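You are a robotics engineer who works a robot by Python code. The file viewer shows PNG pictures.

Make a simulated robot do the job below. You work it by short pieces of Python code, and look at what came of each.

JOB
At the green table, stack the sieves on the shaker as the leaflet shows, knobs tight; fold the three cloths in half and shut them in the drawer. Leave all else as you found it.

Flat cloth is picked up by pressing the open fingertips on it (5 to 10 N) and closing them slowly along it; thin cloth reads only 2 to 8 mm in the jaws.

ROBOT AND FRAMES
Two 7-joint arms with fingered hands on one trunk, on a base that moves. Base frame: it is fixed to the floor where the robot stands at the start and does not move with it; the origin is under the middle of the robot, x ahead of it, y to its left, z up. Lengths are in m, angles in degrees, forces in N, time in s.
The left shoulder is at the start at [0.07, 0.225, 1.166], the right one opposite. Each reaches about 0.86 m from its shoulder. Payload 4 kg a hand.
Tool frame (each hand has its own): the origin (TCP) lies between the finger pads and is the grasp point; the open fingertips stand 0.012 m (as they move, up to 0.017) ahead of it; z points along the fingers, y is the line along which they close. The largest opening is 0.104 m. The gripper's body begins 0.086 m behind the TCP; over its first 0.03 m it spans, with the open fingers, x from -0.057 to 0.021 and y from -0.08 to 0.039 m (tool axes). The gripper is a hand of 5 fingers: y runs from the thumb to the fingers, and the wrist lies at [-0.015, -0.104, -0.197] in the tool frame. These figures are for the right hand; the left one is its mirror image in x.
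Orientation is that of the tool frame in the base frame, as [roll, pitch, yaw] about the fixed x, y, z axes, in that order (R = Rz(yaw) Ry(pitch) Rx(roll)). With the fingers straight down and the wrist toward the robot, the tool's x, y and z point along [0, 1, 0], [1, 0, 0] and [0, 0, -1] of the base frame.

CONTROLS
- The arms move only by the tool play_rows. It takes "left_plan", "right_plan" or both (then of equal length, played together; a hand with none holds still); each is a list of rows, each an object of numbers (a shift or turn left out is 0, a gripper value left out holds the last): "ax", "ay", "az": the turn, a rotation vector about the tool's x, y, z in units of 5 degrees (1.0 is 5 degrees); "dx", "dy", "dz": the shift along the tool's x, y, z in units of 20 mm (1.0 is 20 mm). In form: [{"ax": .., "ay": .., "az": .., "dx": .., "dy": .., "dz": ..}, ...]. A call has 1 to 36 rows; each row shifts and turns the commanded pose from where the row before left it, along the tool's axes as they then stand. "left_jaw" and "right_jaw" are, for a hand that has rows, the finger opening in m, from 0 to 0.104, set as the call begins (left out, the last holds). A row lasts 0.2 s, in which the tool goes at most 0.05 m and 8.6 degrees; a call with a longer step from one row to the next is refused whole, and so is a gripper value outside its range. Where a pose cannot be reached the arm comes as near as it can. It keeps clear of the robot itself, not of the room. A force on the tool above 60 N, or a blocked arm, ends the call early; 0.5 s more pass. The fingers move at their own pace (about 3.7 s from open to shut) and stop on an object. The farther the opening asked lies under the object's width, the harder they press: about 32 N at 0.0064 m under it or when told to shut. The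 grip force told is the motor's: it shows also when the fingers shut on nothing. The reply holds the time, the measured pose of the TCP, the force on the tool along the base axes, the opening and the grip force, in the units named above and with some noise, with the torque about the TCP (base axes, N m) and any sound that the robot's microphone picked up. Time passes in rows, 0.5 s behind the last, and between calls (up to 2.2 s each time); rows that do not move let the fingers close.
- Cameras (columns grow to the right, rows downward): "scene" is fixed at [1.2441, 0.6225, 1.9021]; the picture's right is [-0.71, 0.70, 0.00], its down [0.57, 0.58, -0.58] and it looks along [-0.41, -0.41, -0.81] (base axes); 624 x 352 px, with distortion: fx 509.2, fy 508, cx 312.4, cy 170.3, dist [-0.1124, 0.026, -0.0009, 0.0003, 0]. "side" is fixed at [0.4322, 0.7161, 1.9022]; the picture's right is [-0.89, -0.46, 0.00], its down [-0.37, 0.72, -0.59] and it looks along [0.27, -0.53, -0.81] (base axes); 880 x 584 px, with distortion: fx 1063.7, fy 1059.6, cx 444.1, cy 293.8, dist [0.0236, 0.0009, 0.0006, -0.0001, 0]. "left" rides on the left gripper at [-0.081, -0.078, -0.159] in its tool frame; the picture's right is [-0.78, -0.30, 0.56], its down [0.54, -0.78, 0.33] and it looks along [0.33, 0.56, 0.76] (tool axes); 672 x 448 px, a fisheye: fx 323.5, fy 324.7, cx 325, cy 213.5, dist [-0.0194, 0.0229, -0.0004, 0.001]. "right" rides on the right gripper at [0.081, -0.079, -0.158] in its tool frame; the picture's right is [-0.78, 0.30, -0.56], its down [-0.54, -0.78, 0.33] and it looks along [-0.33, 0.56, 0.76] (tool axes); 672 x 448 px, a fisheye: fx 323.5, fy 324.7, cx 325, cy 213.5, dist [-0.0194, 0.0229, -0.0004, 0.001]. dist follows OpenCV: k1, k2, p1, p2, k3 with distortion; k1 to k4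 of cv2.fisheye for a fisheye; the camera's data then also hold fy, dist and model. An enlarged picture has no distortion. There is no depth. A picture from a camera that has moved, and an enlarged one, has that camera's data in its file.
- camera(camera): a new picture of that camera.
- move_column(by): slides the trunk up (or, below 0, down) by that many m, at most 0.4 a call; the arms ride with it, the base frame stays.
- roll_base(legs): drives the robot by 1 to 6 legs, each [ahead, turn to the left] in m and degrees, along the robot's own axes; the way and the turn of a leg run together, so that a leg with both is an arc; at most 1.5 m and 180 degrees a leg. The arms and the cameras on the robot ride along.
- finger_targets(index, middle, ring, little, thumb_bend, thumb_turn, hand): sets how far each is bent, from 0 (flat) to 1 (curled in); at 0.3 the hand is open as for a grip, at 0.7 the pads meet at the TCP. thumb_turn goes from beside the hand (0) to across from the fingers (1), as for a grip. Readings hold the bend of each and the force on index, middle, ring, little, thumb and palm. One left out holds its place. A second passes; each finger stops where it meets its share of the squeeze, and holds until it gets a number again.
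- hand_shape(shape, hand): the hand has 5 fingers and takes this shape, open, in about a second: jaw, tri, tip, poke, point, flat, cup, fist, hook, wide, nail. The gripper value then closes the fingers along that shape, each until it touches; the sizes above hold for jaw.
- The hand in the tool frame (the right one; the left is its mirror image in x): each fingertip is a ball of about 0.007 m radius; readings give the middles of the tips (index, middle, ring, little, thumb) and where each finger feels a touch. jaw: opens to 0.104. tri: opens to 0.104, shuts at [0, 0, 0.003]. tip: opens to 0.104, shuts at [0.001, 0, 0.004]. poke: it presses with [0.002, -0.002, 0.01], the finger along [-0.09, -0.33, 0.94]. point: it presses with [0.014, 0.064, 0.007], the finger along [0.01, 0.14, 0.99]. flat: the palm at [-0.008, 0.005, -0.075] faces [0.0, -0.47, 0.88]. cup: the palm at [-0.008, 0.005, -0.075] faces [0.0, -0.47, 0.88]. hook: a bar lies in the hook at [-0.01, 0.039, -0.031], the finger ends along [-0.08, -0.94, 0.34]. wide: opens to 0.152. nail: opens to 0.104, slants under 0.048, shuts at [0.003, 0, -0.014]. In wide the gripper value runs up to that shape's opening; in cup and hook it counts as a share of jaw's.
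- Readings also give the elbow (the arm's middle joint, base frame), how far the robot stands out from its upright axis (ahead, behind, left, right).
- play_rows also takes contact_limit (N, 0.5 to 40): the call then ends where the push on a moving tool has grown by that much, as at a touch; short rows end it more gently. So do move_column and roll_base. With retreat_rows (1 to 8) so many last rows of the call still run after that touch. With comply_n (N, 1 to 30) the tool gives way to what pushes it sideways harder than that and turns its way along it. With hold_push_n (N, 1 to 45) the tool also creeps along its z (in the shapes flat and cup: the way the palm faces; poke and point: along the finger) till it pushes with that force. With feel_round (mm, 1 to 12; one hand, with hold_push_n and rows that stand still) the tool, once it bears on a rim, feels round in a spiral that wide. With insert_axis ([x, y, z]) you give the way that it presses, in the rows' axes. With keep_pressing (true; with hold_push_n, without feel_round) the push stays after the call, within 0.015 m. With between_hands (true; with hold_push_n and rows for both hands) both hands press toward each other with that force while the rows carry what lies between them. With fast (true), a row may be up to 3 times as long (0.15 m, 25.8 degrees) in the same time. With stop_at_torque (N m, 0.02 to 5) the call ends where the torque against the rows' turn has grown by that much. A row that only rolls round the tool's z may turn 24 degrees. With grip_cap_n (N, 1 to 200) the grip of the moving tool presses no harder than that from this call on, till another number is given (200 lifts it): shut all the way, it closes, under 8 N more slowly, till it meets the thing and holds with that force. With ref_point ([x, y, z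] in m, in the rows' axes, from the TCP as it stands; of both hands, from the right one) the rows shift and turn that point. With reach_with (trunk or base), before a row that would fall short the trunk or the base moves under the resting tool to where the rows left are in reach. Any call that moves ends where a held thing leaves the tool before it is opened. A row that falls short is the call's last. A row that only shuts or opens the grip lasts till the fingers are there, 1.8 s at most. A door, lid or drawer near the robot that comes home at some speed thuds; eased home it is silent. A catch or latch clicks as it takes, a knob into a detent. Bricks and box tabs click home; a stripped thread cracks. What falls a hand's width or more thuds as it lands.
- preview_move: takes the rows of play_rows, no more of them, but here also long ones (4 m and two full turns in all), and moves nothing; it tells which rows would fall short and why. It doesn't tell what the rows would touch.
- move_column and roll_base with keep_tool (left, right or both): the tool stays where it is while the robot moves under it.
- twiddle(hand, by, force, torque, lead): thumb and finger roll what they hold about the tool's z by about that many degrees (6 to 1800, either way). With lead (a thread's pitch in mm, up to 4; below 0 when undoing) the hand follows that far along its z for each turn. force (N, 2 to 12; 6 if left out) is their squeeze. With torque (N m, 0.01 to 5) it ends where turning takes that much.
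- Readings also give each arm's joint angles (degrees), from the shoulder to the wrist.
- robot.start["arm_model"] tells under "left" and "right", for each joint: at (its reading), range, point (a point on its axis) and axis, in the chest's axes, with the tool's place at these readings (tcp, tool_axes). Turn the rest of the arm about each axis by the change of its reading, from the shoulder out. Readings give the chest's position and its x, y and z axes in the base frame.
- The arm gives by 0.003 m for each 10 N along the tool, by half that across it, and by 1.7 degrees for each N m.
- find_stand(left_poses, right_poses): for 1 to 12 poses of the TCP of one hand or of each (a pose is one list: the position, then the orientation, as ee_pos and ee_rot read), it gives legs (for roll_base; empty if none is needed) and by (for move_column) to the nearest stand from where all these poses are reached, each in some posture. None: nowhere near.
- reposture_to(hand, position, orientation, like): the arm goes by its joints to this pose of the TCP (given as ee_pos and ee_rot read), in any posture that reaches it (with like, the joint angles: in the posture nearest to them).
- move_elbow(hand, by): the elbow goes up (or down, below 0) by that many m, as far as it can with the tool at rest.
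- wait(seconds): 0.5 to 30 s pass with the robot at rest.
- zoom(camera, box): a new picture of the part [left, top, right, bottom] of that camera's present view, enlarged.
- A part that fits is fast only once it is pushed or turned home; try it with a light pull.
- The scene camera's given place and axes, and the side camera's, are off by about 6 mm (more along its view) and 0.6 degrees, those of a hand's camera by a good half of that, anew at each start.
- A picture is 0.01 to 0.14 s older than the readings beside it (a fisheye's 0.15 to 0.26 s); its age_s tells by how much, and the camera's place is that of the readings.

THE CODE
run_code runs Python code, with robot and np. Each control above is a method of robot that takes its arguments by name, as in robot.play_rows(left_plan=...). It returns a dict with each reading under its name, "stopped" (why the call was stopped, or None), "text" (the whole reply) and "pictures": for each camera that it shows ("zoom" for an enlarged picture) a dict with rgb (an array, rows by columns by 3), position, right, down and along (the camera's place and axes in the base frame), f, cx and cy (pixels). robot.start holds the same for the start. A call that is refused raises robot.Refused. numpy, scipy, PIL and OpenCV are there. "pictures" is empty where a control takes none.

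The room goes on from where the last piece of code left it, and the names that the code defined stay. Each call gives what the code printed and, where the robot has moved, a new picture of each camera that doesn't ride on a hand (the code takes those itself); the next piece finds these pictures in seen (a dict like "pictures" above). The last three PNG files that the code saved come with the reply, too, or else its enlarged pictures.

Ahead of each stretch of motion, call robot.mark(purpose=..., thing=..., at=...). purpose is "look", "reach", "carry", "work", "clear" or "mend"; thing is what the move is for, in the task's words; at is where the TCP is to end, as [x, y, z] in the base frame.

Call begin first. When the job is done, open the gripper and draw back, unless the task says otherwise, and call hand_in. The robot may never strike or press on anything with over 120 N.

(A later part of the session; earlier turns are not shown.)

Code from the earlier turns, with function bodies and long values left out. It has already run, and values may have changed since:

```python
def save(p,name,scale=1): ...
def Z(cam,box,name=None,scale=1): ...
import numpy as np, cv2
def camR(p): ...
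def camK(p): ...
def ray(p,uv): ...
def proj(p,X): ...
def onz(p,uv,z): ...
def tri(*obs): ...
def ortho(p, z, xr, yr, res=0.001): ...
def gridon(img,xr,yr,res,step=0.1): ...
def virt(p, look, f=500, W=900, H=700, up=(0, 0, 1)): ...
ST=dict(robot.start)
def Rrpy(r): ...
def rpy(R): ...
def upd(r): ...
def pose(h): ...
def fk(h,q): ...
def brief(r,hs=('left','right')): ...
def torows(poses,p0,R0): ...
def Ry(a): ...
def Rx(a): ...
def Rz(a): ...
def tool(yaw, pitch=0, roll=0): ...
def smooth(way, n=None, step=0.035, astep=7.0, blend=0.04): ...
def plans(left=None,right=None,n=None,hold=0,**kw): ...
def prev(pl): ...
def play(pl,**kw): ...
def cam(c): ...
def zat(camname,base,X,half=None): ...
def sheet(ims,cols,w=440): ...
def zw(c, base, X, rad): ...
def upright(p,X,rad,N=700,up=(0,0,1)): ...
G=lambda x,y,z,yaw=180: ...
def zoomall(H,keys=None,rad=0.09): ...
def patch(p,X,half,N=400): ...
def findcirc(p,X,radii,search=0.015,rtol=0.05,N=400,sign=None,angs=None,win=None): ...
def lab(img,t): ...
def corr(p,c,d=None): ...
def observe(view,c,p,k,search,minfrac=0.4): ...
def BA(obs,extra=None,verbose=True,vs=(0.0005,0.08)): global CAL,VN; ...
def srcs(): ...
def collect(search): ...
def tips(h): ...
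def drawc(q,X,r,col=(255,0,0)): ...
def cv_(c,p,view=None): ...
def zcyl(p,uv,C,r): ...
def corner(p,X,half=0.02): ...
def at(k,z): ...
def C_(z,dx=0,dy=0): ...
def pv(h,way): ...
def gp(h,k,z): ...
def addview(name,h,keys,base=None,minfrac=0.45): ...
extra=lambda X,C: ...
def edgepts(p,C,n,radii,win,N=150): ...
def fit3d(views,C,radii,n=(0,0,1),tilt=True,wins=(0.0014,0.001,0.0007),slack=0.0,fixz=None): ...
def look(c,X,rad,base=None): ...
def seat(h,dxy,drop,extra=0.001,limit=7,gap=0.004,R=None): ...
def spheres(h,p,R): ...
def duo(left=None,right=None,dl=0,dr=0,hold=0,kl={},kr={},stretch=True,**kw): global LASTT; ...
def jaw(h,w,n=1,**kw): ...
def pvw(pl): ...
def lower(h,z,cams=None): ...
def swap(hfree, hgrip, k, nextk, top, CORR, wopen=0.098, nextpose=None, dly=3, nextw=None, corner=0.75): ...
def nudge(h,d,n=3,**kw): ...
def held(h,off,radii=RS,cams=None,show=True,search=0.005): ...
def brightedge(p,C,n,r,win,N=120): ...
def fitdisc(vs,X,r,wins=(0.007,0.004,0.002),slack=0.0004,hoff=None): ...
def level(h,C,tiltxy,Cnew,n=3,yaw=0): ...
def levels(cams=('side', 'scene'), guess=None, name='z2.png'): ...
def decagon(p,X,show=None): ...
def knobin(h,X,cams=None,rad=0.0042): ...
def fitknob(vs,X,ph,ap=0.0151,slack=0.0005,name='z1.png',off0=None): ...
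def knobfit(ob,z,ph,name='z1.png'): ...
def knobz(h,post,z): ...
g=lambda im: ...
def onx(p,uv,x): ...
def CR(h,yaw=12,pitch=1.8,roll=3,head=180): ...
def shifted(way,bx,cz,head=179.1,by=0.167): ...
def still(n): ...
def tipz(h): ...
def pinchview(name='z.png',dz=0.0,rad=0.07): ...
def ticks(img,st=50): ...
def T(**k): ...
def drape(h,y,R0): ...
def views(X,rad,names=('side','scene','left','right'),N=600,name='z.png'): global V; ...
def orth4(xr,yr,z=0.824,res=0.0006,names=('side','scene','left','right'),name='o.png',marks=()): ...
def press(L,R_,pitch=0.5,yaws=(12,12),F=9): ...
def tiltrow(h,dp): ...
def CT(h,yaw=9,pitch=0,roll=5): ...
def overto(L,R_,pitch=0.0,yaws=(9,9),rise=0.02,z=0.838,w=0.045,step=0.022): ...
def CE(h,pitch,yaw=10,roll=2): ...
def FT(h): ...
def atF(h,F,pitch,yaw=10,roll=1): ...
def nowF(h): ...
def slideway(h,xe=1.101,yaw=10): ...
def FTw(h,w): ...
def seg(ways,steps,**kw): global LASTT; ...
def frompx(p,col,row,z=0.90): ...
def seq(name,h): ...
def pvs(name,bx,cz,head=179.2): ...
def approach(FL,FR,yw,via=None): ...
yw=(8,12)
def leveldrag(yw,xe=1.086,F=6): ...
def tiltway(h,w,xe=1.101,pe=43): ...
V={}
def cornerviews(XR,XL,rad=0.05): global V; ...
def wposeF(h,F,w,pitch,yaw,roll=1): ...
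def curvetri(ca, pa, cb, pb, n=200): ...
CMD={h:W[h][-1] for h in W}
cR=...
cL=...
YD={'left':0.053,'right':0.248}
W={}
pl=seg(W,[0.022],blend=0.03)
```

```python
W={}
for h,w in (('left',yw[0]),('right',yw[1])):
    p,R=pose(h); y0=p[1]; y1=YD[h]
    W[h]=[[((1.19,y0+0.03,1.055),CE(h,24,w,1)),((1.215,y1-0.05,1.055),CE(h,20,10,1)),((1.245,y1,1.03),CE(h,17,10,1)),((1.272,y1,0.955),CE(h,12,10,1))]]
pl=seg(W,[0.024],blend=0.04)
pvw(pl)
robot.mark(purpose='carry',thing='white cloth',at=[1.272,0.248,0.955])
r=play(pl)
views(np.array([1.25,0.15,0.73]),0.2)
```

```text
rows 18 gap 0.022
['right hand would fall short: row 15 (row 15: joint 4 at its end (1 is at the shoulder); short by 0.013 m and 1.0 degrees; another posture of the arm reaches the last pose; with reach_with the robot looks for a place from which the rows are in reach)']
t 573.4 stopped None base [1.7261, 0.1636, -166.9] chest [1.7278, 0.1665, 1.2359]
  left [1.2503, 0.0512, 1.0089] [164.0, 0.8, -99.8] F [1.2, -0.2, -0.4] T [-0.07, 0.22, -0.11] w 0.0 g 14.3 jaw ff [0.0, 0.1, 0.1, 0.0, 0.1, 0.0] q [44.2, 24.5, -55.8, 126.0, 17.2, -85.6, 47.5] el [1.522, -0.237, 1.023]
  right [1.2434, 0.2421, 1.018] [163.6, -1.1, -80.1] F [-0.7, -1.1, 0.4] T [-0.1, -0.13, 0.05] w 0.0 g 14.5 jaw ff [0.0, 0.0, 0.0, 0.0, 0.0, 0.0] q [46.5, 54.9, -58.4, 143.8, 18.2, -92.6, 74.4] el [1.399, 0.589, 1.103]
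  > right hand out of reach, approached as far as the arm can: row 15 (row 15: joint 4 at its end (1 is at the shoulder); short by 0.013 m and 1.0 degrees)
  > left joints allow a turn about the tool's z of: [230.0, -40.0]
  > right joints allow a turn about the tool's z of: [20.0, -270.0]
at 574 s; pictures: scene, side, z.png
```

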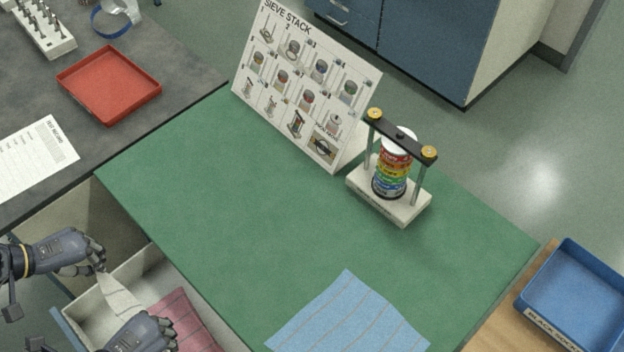

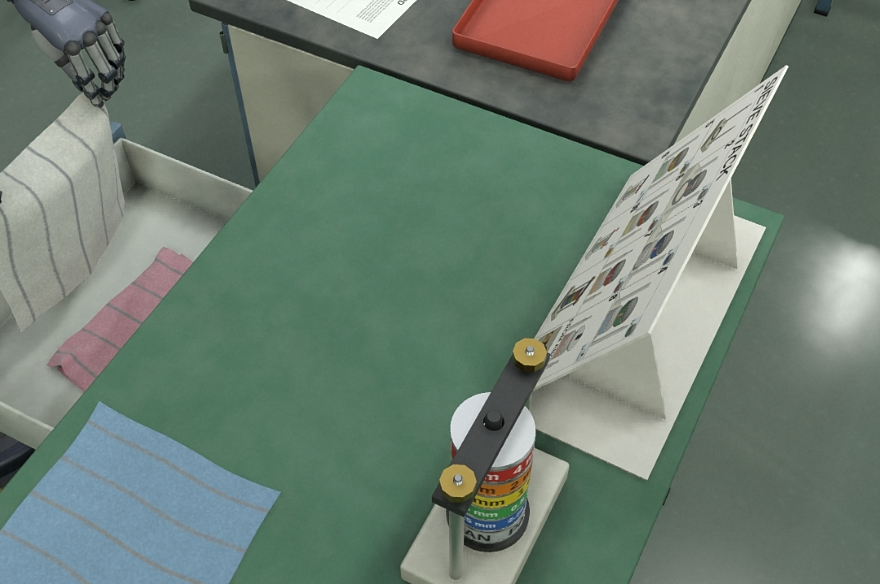

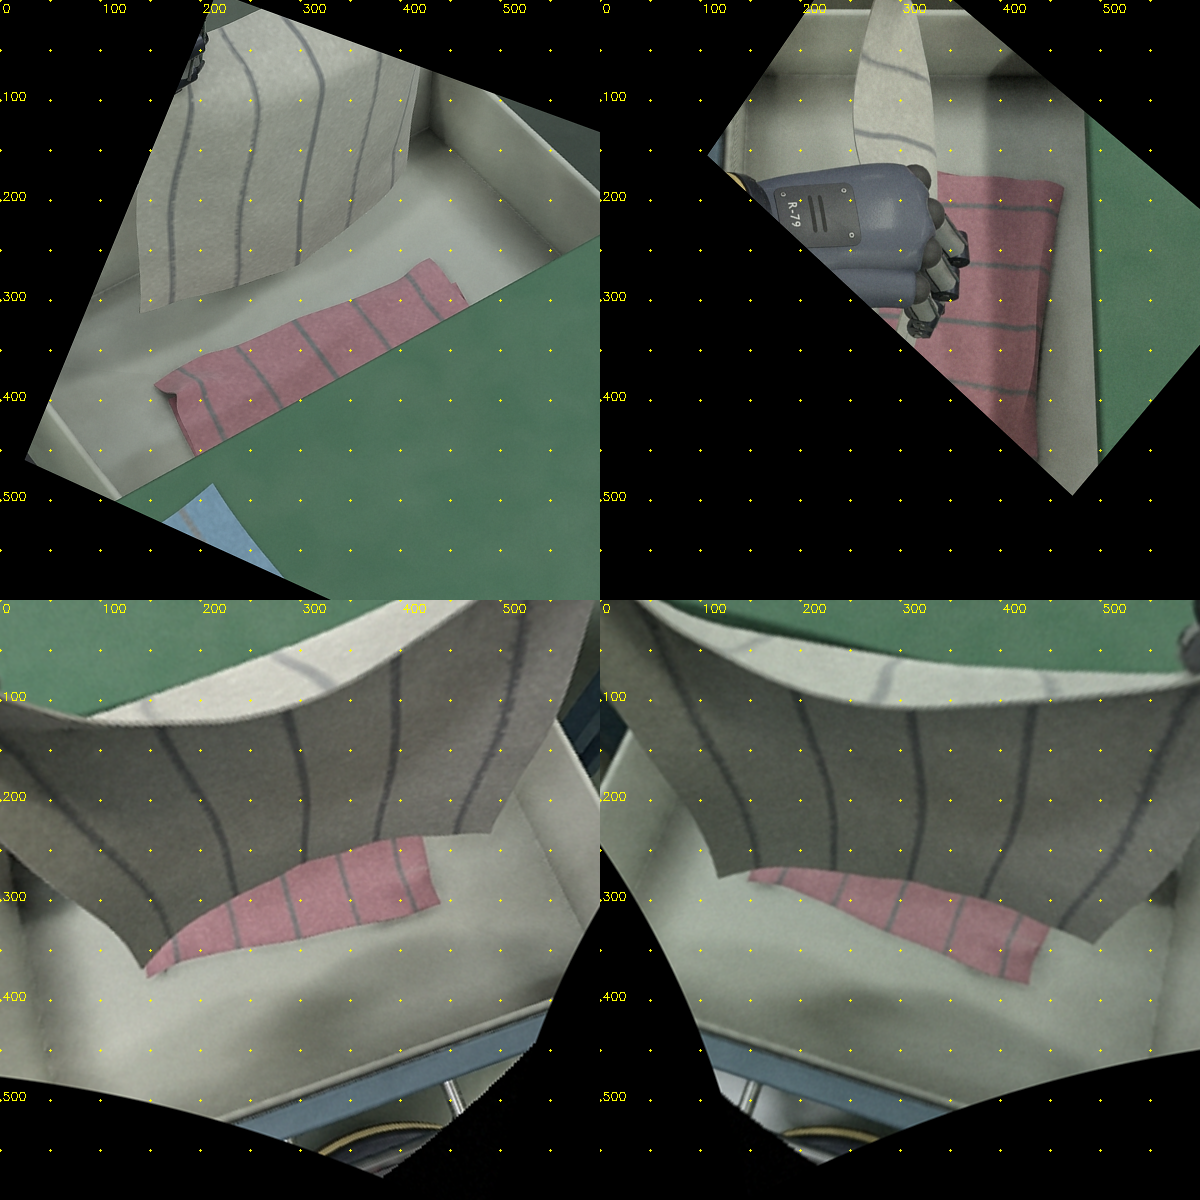

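```python
robot.mark(purpose='carry',thing='white cloth',at=[float(v) for v in pose('right')[0]])
r=robot.roll_base(legs=[[0,-14]],keep_tool='both'); upd(r); brief(r)
W={}
for h in ('left','right'):
    W[h]=[[((1.272,YD[h],0.955),CE(h,12,10,1))]]
pl=seg(W,[0.02],blend=0.04)
pvw(pl)
```

```text
t 577.0 stopped None base [1.7301, 0.1675, 179.1] chest [1.728, 0.1669, 1.2353]
  left [1.2508, 0.0494, 1.0091] [164.4, 0.8, -99.6] F [-1.7, -0.7, -0.7] T [-0.07, 0.07, -0.15] w 0.0 g 14.4 jaw ff [0.0, 0.0, 0.0, 0.0, 0.0, 0.1] q [37.0, 40.8, -47.4, 137.2, 17.4, -89.2, 54.8] el [1.486, -0.26, 1.036]
  right [1.2433, 0.2398, 1.0184] [163.7, -1.1, -79.5] F [0.0, -0.4, -1.6] T [-0.19, 0.19, -0.04] w 0.0 g 15.3 jaw ff [0.0, 0.1, 0.1, 0.0, 0.1, 0.1] q [53.4, 36.4, -64.4, 132.7, 18.8, -89.9, 65.7] el [1.436, 0.577, 1.078]
rows 5 gap 0.022
['every row is in reach']
at 577 s; pictures: scene, side
```

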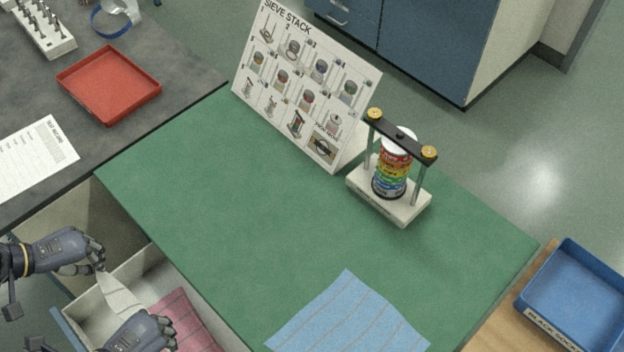

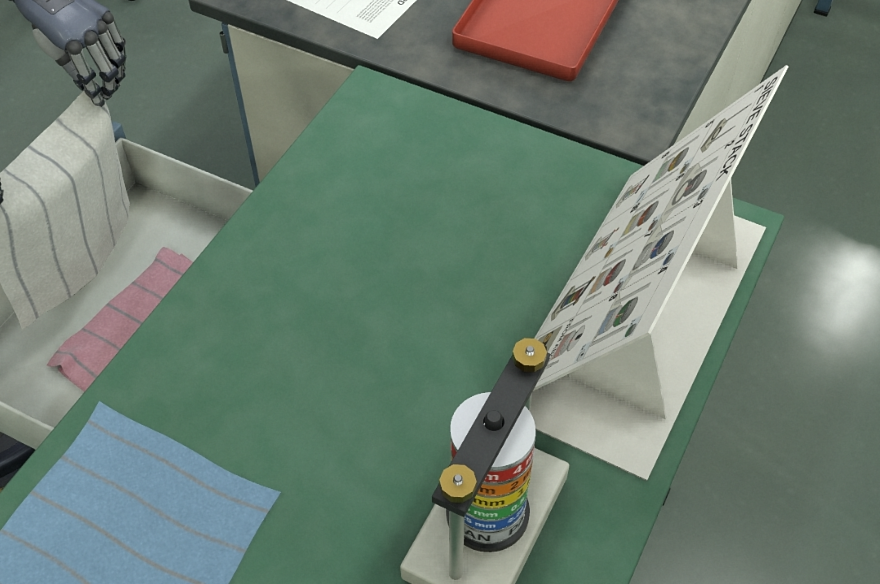

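```python
YD={'left':0.0525,'right':0.2495}
W={h:[[((1.272,YD[h],0.955),CE(h,12,10,1))]] for h in ('left','right')}
pl=seg(W,[0.018],blend=0.04)
robot.mark(purpose='carry',thing='white cloth',at=[1.272,0.2495,0.955])
r=play(pl)
views(np.array([1.25,0.15,0.72]),0.18)
```

```text
rows 5 gap 0.022
t 578.7 stopped None base [1.7301, 0.1675, 179.1] chest [1.7281, 0.1671, 1.2353]
  left [1.2727, 0.0526, 0.9544] [167.9, 0.9, -100.0] F [-0.3, 0.5, 0.9] T [-0.08, -0.03, 0.0] w 0.0 g 14.9 jaw ff [0.0, 0.1, 0.0, 0.1, 0.0, 0.0] q [30.0, 41.6, -50.8, 136.2, 12.2, -85.3, 56.2] el [1.513, -0.263, 1.019]
  right [1.272, 0.2496, 0.955] [167.9, -1.2, -80.1] F [1.1, -1.5, 1.0] T [0.12, -0.04, -0.07] w 0.0 g 15.3 jaw ff [0.0, 0.0, 0.0, 0.1, 0.1, 0.0] q [45.4, 39.1, -68.1, 133.2, 13.2, -86.8, 67.8] el [1.467, 0.589, 1.053]
  > left joints allow a turn about the tool's z of: [260.0, -40.0]
  > right joints allow a turn about the tool's z of: [30.0, -260.0]
at 579 s; pictures: scene, side, z.png
```

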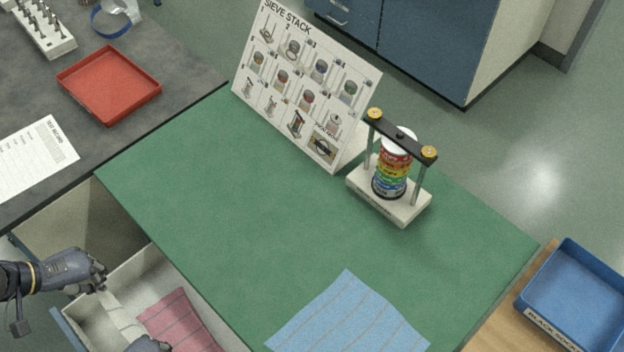

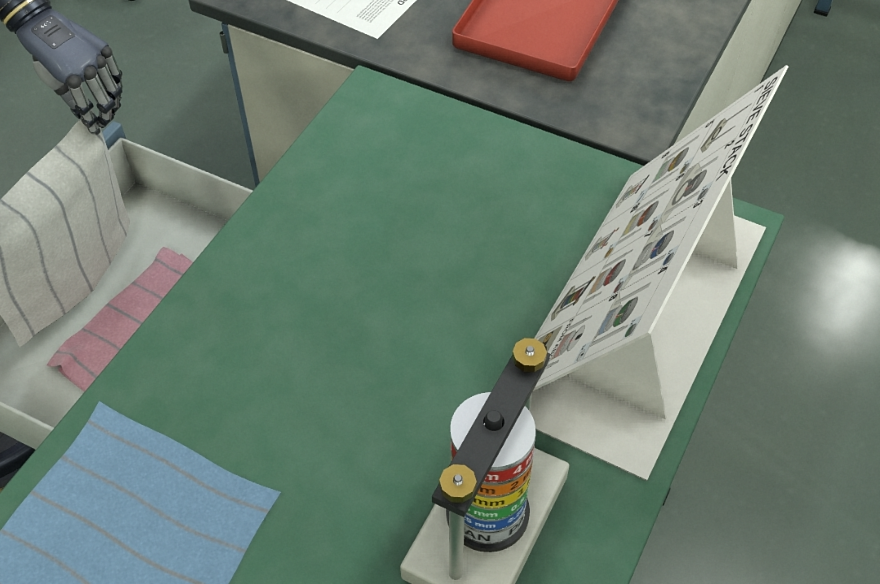

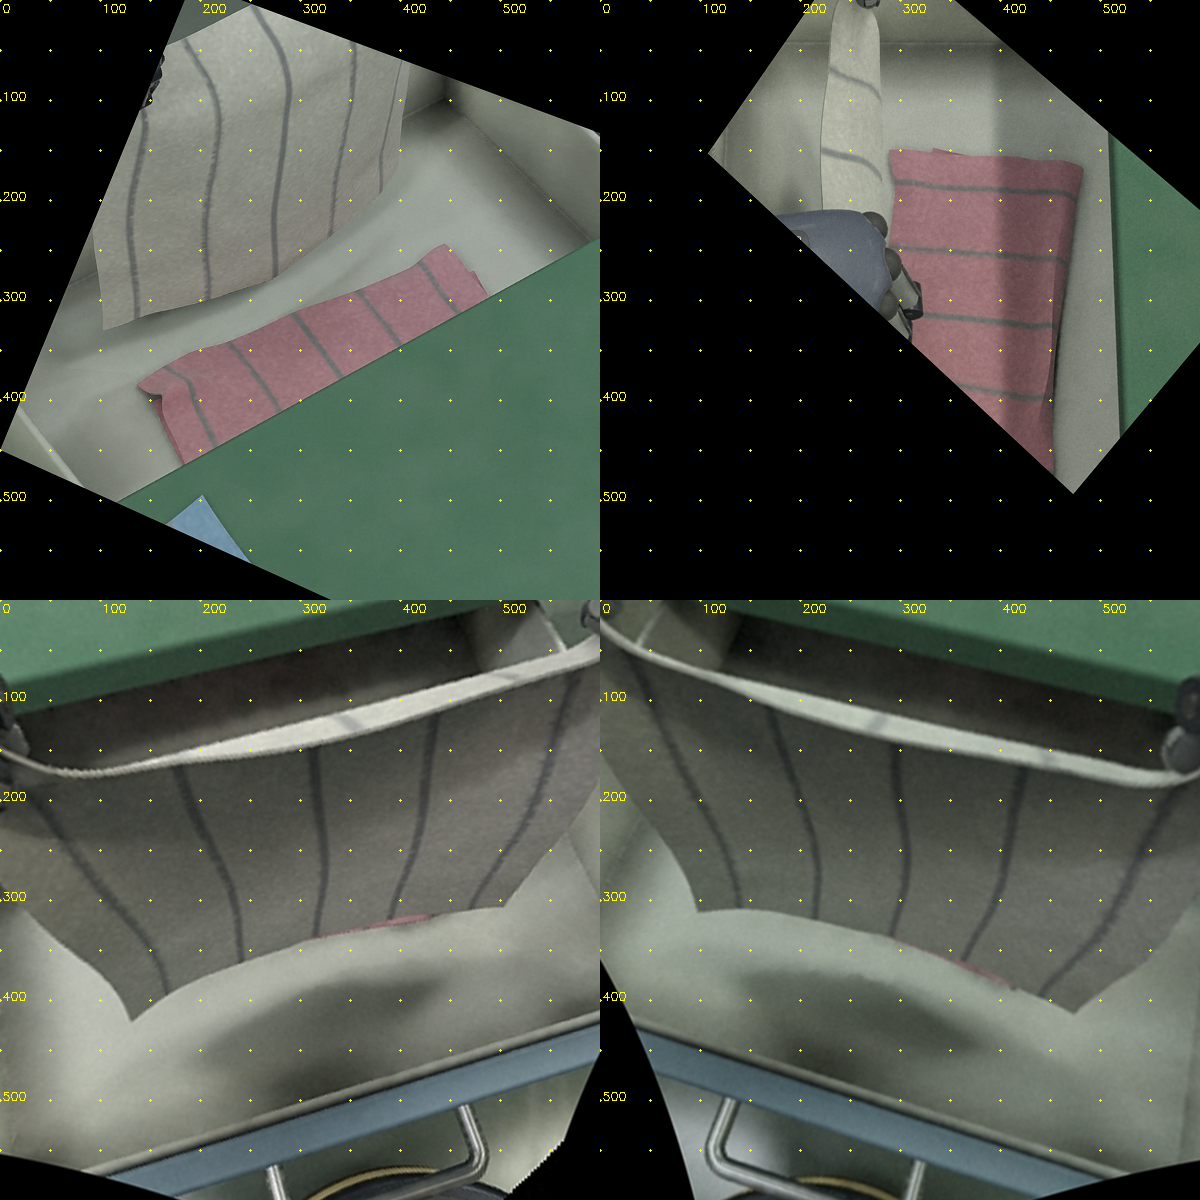

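```python
print('L corner',T(left=(132,420),right=(97,312)))
print('R corner',T(left=(505,306),right=(474,412),side=(104,330)))
for a,b,c in (((168,393),(141,308),(380,194)),((243,359),(218,319),(331,235)),((319,337),(293,336),(275,277)),((392,319),(364,359),(209,299)),((470,309),(443,393),(137,319))):
    print(T(left=a,right=b,side=c))
print('pink', [onz(V['scene'],uv,0.688).round(3) for uv in ((290,151),(482,166),(455,470),(292,240))], [onz(V['side'],uv,0.688).round(3) for uv in ((137,383),(445,244),(295,310))])
print(T(side=(445,244),scene=(290,151)))
```

```text
L corner (array([1.301, 0.032, 0.736]), array([0.0001, 0.0001]))
R corner (array([1.294, 0.273, 0.73 ]), array([0.001 , 0.0017, 0.0008]))
(array([1.289, 0.056, 0.73 ]), array([0.0007, 0.0005, 0.0009]))
(array([1.28 , 0.104, 0.727]), array([0.0001, 0.0003, 0.0003]))
(array([1.276, 0.153, 0.72 ]), array([0.002 , 0.0011, 0.0011]))
(array([1.28 , 0.202, 0.727]), array([0.0015, 0.0016, 0.0003]))
(array([1.289, 0.251, 0.731]), array([0.0017, 0.0018, 0.0003]))
pink [array([1.258, 0.025, 0.688]), array([1.124, 0.036, 0.688]), array([1.148, 0.256, 0.688]), array([1.256, 0.093, 0.688])] [array([1.274, 0.264, 0.688]), array([1.257, 0.024, 0.688]), array([1.267, 0.143, 0.688])]
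(array([1.258, 0.024, 0.686]), array([0.0008, 0.0008]))
at 579 s; pictures: none, as the robot has not moved
```

```python
def ok(pl):
    r=robot.preview_move(**pl); t=r['text']; print(t[:400]); return 'every row is in reach' in t and 'fall short' not in t
W={h:[[((1.26,YD[h],0.936),CE(h,12,10,1)),((1.247,YD[h],0.917),CE(h,13,10,1)),((1.153,YD[h],0.818),CE(h,28,10,1))]] for h in ('left','right')}
pl=seg(W,[0.013],blend=0.01)
if ok(pl):
    robot.mark(purpose='work',thing='white cloth',at=[1.153,0.2495,0.818])
    r=play(pl)
    views(np.array([1.22,0.15,0.72]),0.18)
```

```text
rows 15 gap 0.024
every row is in reach
left fingertips at the last pose, as now bent (base frame): [[1.147, 0.057, 0.817], [1.147, 0.042, 0.816], [1.147, 0.025, 0.817], [1.149, 0.01, 0.829], [1.156, 0.051, 0.813]]
right fingertips at the last pose, as now bent (base frame): [[1.154, 0.24, 0.816], [1.146, 0.259, 0.815], [1.148, 0.276, 0.817], [1.15, 0.293, 0.829], [1.155, 0.252, 0.814]]
t 582.5 stopped None base [1.7301, 0.1675, 179.1] chest [1.7281, 0.167, 1.2356]
  left [1.1525, 0.0529, 0.8184] [151.9, 1.2, -100.1] F [-0.5, -0.5, -1.2] T [0.04, 0.2, -0.16] w 0.0 g 15.2 jaw ff [0.1, 0.1, 0.1, 0.0, 0.1, 0.0] q [20.4, 33.1, -52.0, 100.4, -19.2, -43.4, 66.4] el [1.543, -0.223, 0.973]
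  right [1.1536, 0.2499, 0.8175] [152.3, -0.9, -79.8] F [1.1, 0.0, 0.8] T [-0.1, -0.12, 0.1] w 0.0 g 15.3 jaw ff [0.1, 0.1, 0.1, 0.0, 0.0, 0.0] q [34.9, 32.8, -72.1, 98.1, -20.6, -50.5, 80.7] el [1.493, 0.558, 1.0029]
  > left joints allow a turn about the tool's z of: [320.0, -90.0]
  > right joints allow a turn about the tool's z of: [120.0, -330.0]
at 583 s; pictures: scene, side, z.png
```

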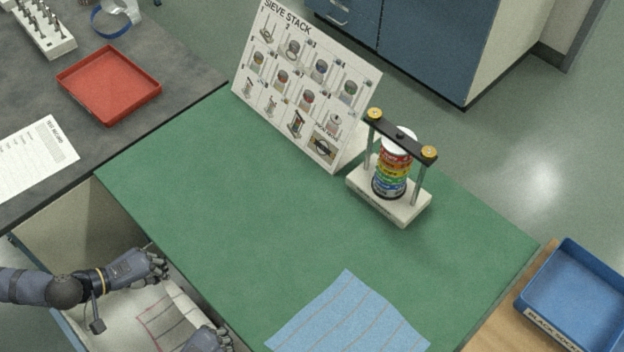

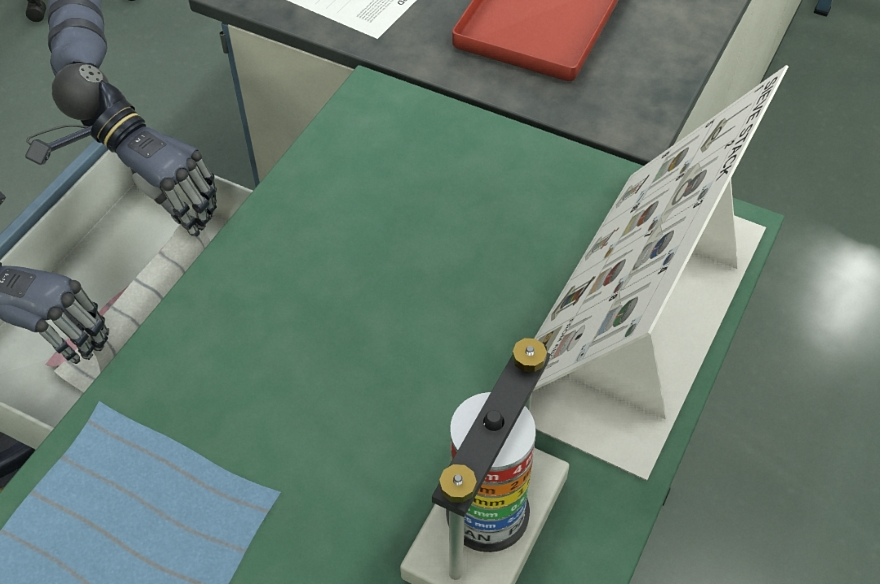

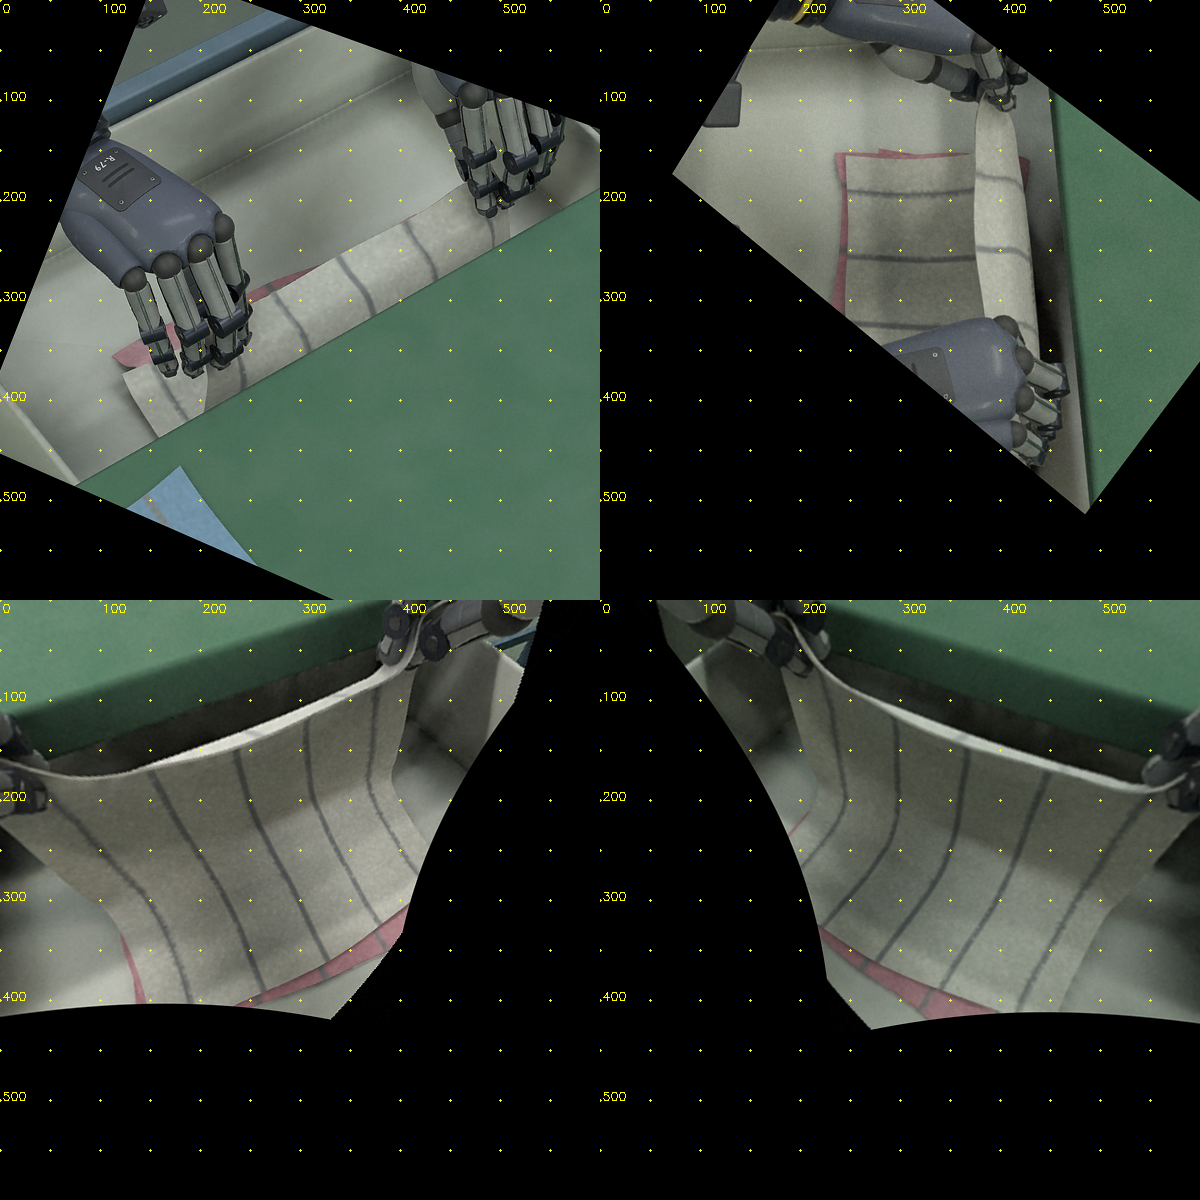

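```python
print('mid stripe',T(left=(329,362),right=(290,350),scene=(245,324)))
print('stripe2',T(left=(264,392),right=(227,312)), onz(V['scene'],(246,257),0.692).round(3), onz(V['scene'],(247,190),0.692).round(3))
print('stripe4',T(left=(376,326),right=(340,388)))
print('L corner',onz(V['scene'],(245,155),0.692).round(3),'R corner',onz(V['side'],(123,372),0.692).round(3), onz(V['side'],(152,364),0.692).round(3))
orth4((1.08,1.36),(-0.04,0.34),z=0.692,res=0.0006)
```

```text
mid stripe (array([1.254, 0.154, 0.693]), array([0.0062, 0.0088, 0.003 ]))
stripe2 (array([1.251, 0.104, 0.699]), array([0.0062, 0.0062])) [1.254 0.105 0.692] [1.251 0.055 0.692]
stripe4 (array([1.25 , 0.198, 0.682]), array([0.0008, 0.0008]))
L corner [1.251 0.028 0.692] R corner [1.257 0.267 0.692] [1.251 0.248 0.692]
at 583 s; pictures: o.png
```

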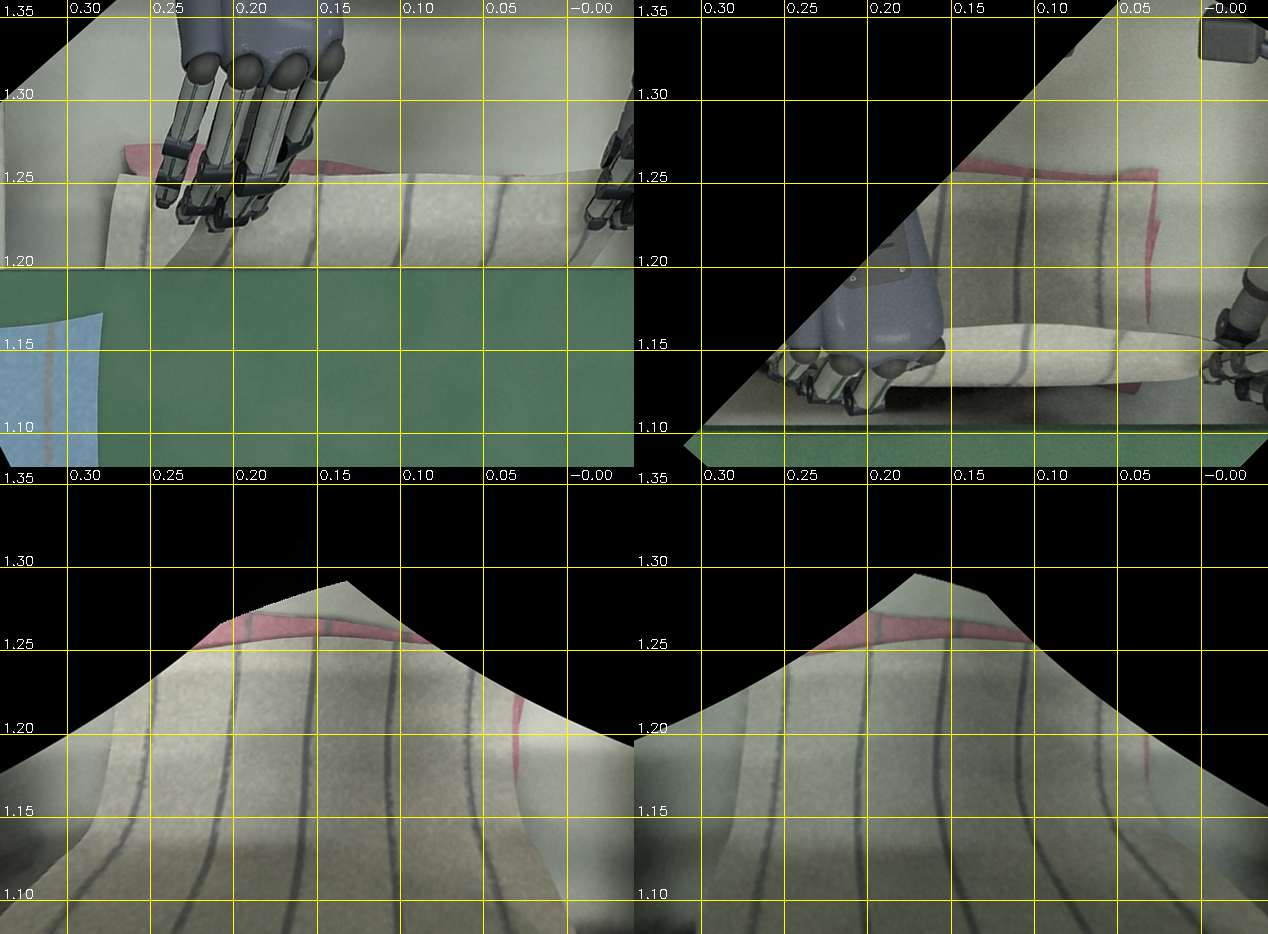

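```python
YD={'left':0.052,'right':0.250}
W={h:[[((1.182,YD[h],0.781),CE(h,23,10,1)),((1.211,YD[h],0.741),CE(h,17,10,1)),((1.226,YD[h],0.711),CE(h,14,10,1))]] for h in ('left','right')}
pl=seg(W,[0.013],blend=0.015)
if ok(pl):
    robot.mark(purpose='work',thing='white cloth',at=[1.226,0.25,0.711])
    r=play(pl)
    views(np.array([1.21,0.15,0.70]),0.16)
    pinchview('p.png',dz=0.0,rad=0.07)
```

```text
rows 12 gap 0.027
every row is in reach
left fingertips at the last pose, as now bent (base frame): [[1.222, 0.055, 0.708], [1.222, 0.041, 0.707], [1.221, 0.024, 0.71], [1.22, 0.009, 0.723], [1.231, 0.05, 0.706]]
right fingertips at the last pose, as now bent (base frame): [[1.226, 0.24, 0.709], [1.218, 0.259, 0.707], [1.22, 0.276, 0.71], [1.219, 0.292, 0.723], [1.228, 0.253, 0.708]]
t 585.3 stopped None base [1.7301, 0.1675, 179.1] chest [1.7281, 0.1667, 1.2352]
  left [1.226, 0.0512, 0.711] [166.1, 1.1, -100.1] F [0.7, 0.1, -0.5] T [-0.09, 0.12, -0.01] w 0.0 g 14.8 jaw ff [0.0, 0.1, 0.0, 0.0, 0.0, 0.0] q [15.9, 32.5, -57.5, 94.8, -14.6, -44.3, 66.1] el [1.564, -0.219, 0.962]
  right [1.2252, 0.2491, 0.7111] [165.7, -0.9, -80.1] F [-1.0, -0.7, 1.1] T [-0.18, -0.36, 0.17] w 0.0 g 14.6 jaw ff [0.1, 0.1, 0.0, 0.1, 0.1, 0.1] q [29.7, 30.8, -77.2, 92.2, -16.0, -50.2, 81.0] el [1.513, 0.547, 0.983]
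  > left joints allow a turn about the tool's z of: [330.0, -100.0]
  > right joints allow a turn about the tool's z of: [110.0, -330.0]
at 585 s; pictures: scene, side, z.png, p.png
```

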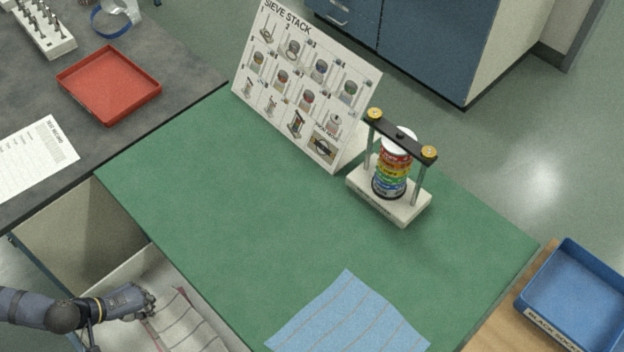

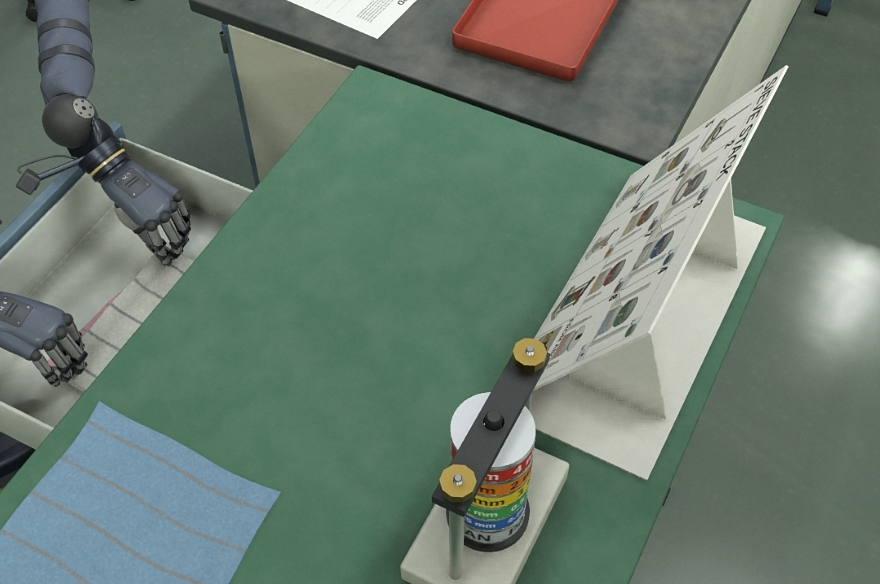

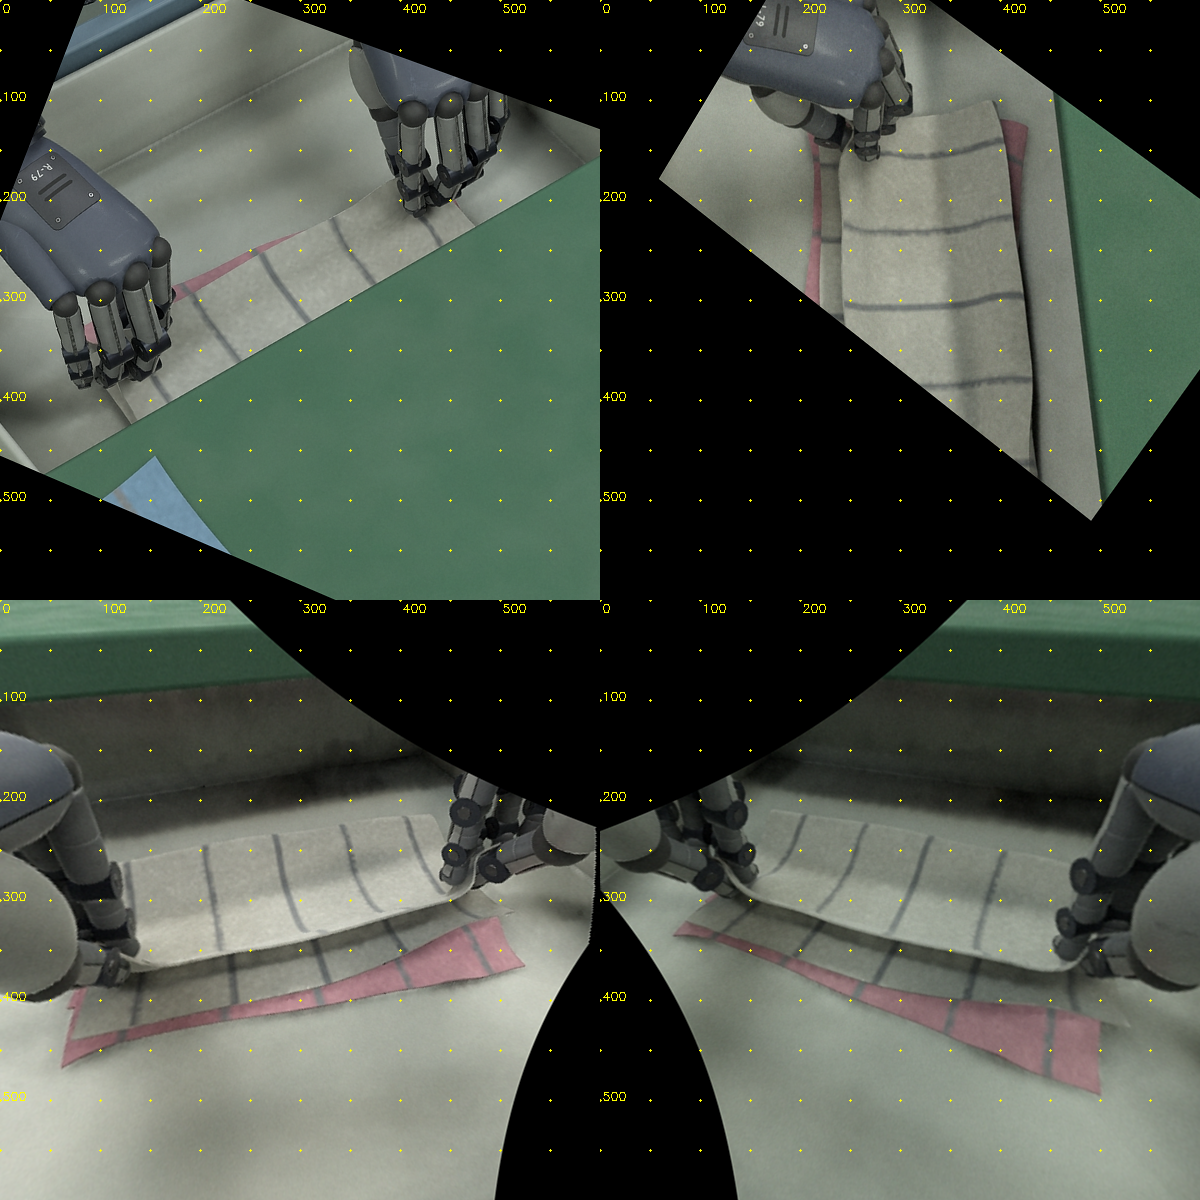

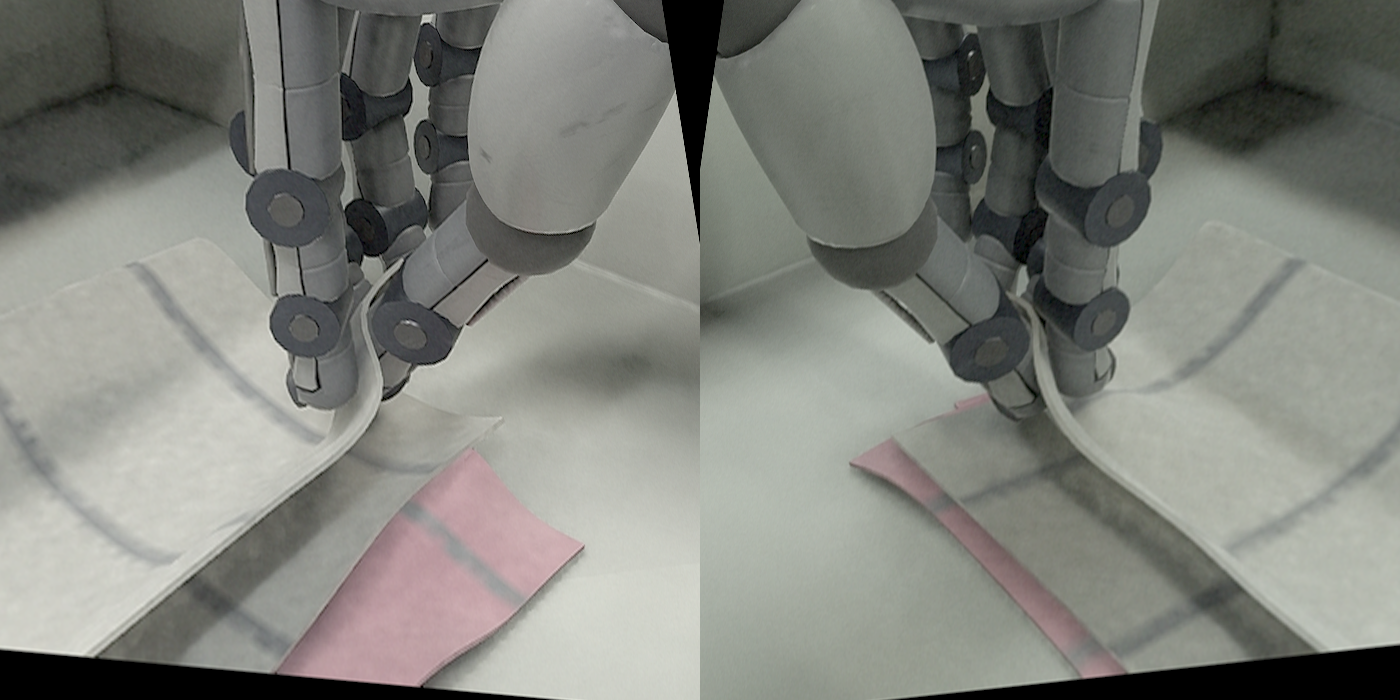

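```python
print('top hem',T(left=(305,331),right=(322,333),scene=(245,308)),T(left=(222,351),right=(252,315),scene=(243,232)),T(left=(378,311),right=(398,353)))
print('bot hem',T(left=(330,380),right=(280,381)),T(left=(230,409),right=(197,353)),T(left=(408,355),right=(372,399)),T(left=(462,325),right=(478,416)))
print('corners',T(left=(73,440),right=(100,308)),T(left=(513,311),right=(530,425)))
print('loop',T(left=(275,236),right=(330,237)),T(left=(205,246),right=(266,224)),T(left=(343,226),right=(404,252)))
```

```text
top hem (array([1.237, 0.156, 0.703]), array([0.0115, 0.0136, 0.0059])) (array([1.235, 0.112, 0.702]), array([0.0107, 0.0173, 0.008 ])) (array([1.198, 0.213, 0.658]), array([0.0003, 0.0003]))
bot hem (array([1.255, 0.153, 0.682]), array([0.0004, 0.0004])) (array([1.25 , 0.098, 0.676]), array([0.0022, 0.0022])) (array([1.252, 0.201, 0.682]), array([0.0012, 0.0012])) (array([1.232, 0.26 , 0.663]), array([0.0002, 0.0002]))
corners (array([1.243, 0.024, 0.681]), array([0.0051, 0.0051])) (array([1.25 , 0.271, 0.692]), array([0.0004, 0.0004]))
loop (array([1.145, 0.152, 0.701]), array([0.0003, 0.0003])) (array([1.144, 0.103, 0.702]), array([0.0001, 0.0001])) (array([1.145, 0.204, 0.7  ]), array([0.0005, 0.0005]))
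at 585 s; pictures: none, as the robot has not moved
```

```python
W={h:[(np.array([1.231,YD[h],0.710]),CE(h,14,10,1))] for h in ('left','right')}
pl={h+'_plan':torows(W[h],*pose(h)) for h in W}
robot.mark(purpose='work',thing='white cloth',at=[1.231,0.25,0.710])
r=play(pl)
W={h:[(np.array([x,YD[h],z]),CE(h,14,10,1)) for x,z in ((1.2345,0.7095),(1.238,0.709),(1.2415,0.7085),(1.245,0.708),(1.2485,0.708))] for h in ('left','right')}
pl={h+'_plan':torows(W[h],*pose(h)) for h in W}
if ok(pl):
    robot.mark(purpose='clear',thing='white cloth',at=[1.2485,0.25,0.708])
    r=play(pl,left_jaw=0.03,right_jaw=0.03)
    views(np.array([1.21,0.15,0.70]),0.16)
    pinchview('p.png',dz=0.0,rad=0.07)
    print(tipz('left'),tipz('right'))
```

```text
t 586.0 stopped None base [1.7301, 0.1675, 179.1] chest [1.728, 0.1669, 1.2353]
  left [1.2312, 0.0517, 0.7102] [165.8, 0.7, -100.1] F [-1.1, 2.5, -0.6] T [-0.4, 0.0, 0.12] w 0.0 g 14.3 jaw ff [0.0, 0.0, 0.0, 0.0, 0.0, 0.0] q [15.0, 32.5, -57.4, 95.4, -16.0, -44.7, 66.5] el [1.569, -0.219, 0.96]
  right [1.2315, 0.2499, 0.7103] [166.1, -1.1, -80.0] F [-1.1, -2.0, 0.0] T [0.0, -0.23, 0.04] w 0.0 g 15.2 jaw ff [0.0, 0.0, 0.1, 0.0, 0.1, 0.1] q [29.2, 31.2, -77.1, 93.1, -15.9, -50.6, 80.9] el [1.516, 0.549, 0.982]
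  > left joints allow a turn about the tool's z of: [330.0, -100.0]
  > right joints allow a turn about the tool's z of: [110.0, -330.0]
every row is in reach
left fingertips at the last pose, as now bent (base frame): [[1.244, 0.057, 0.705], [1.245, 0.042, 0.704], [1.244, 0.025, 0.706], [1.242, 0.01, 0.719], [1.254, 0.051, 0.704]]
right fingertips at the last pose, as now bent (base frame): [[1.249, 0.241, 0.705], [1.241, 0.26, 0.704], [1.243, 0.277, 0.706], [1.242, 0.293, 0.719], [1.251, 0.253, 0.704]]
t 587.4 stopped None base [1.7301, 0.1675, 179.1] chest [1.7282, 0.1668, 1.2353]
  left [1.2486, 0.0521, 0.7079] [166.1, 1.1, -99.6] F [0.1, 0.5, -0.4] T [-0.2, 0.19, 0.0] w 0.0303 g 0.0 jaw ff [0.1, 0.0, 0.0, 0.0, 0.0, 0.0] q [12.4, 32.9, -56.8, 97.6, -17.9, -45.7, 67.7] el [1.582, -0.222, 0.958]
  right [1.2479, 0.2499, 0.7076] [166.1, -1.0, -80.1] F [-1.5, -0.7, 0.2] T [-0.13, -0.22, 0.08] w 0.0294 g 0.0 jaw ff [0.0, 0.1, 0.0, 0.1, 0.0, 0.0] q [27.1, 31.9, -77.1, 95.1, -18.0, -51.8, 81.7] el [1.527, 0.552, 0.979]
  > left joints allow a turn about the tool's z of: [320.0, -100.0]
  > right joints allow a turn about the tool's z of: [110.0, -330.0]
[[1.2277 0.0618 0.7097]
 [1.2249 0.0446 0.709 ]
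 [1.2218 0.0278 0.7124]
 [1.2208 0.0125 0.7238]
 [1.2705 0.0485 0.699 ]] [[1.2267 0.2401 0.7095]
 [1.2239 0.2568 0.7084]
 [1.2212 0.2735 0.7122]
 [1.2202 0.2886 0.725 ]
 [1.2692 0.2534 0.6993]]
at 587 s; pictures: scene, side, z.png, p.png
```

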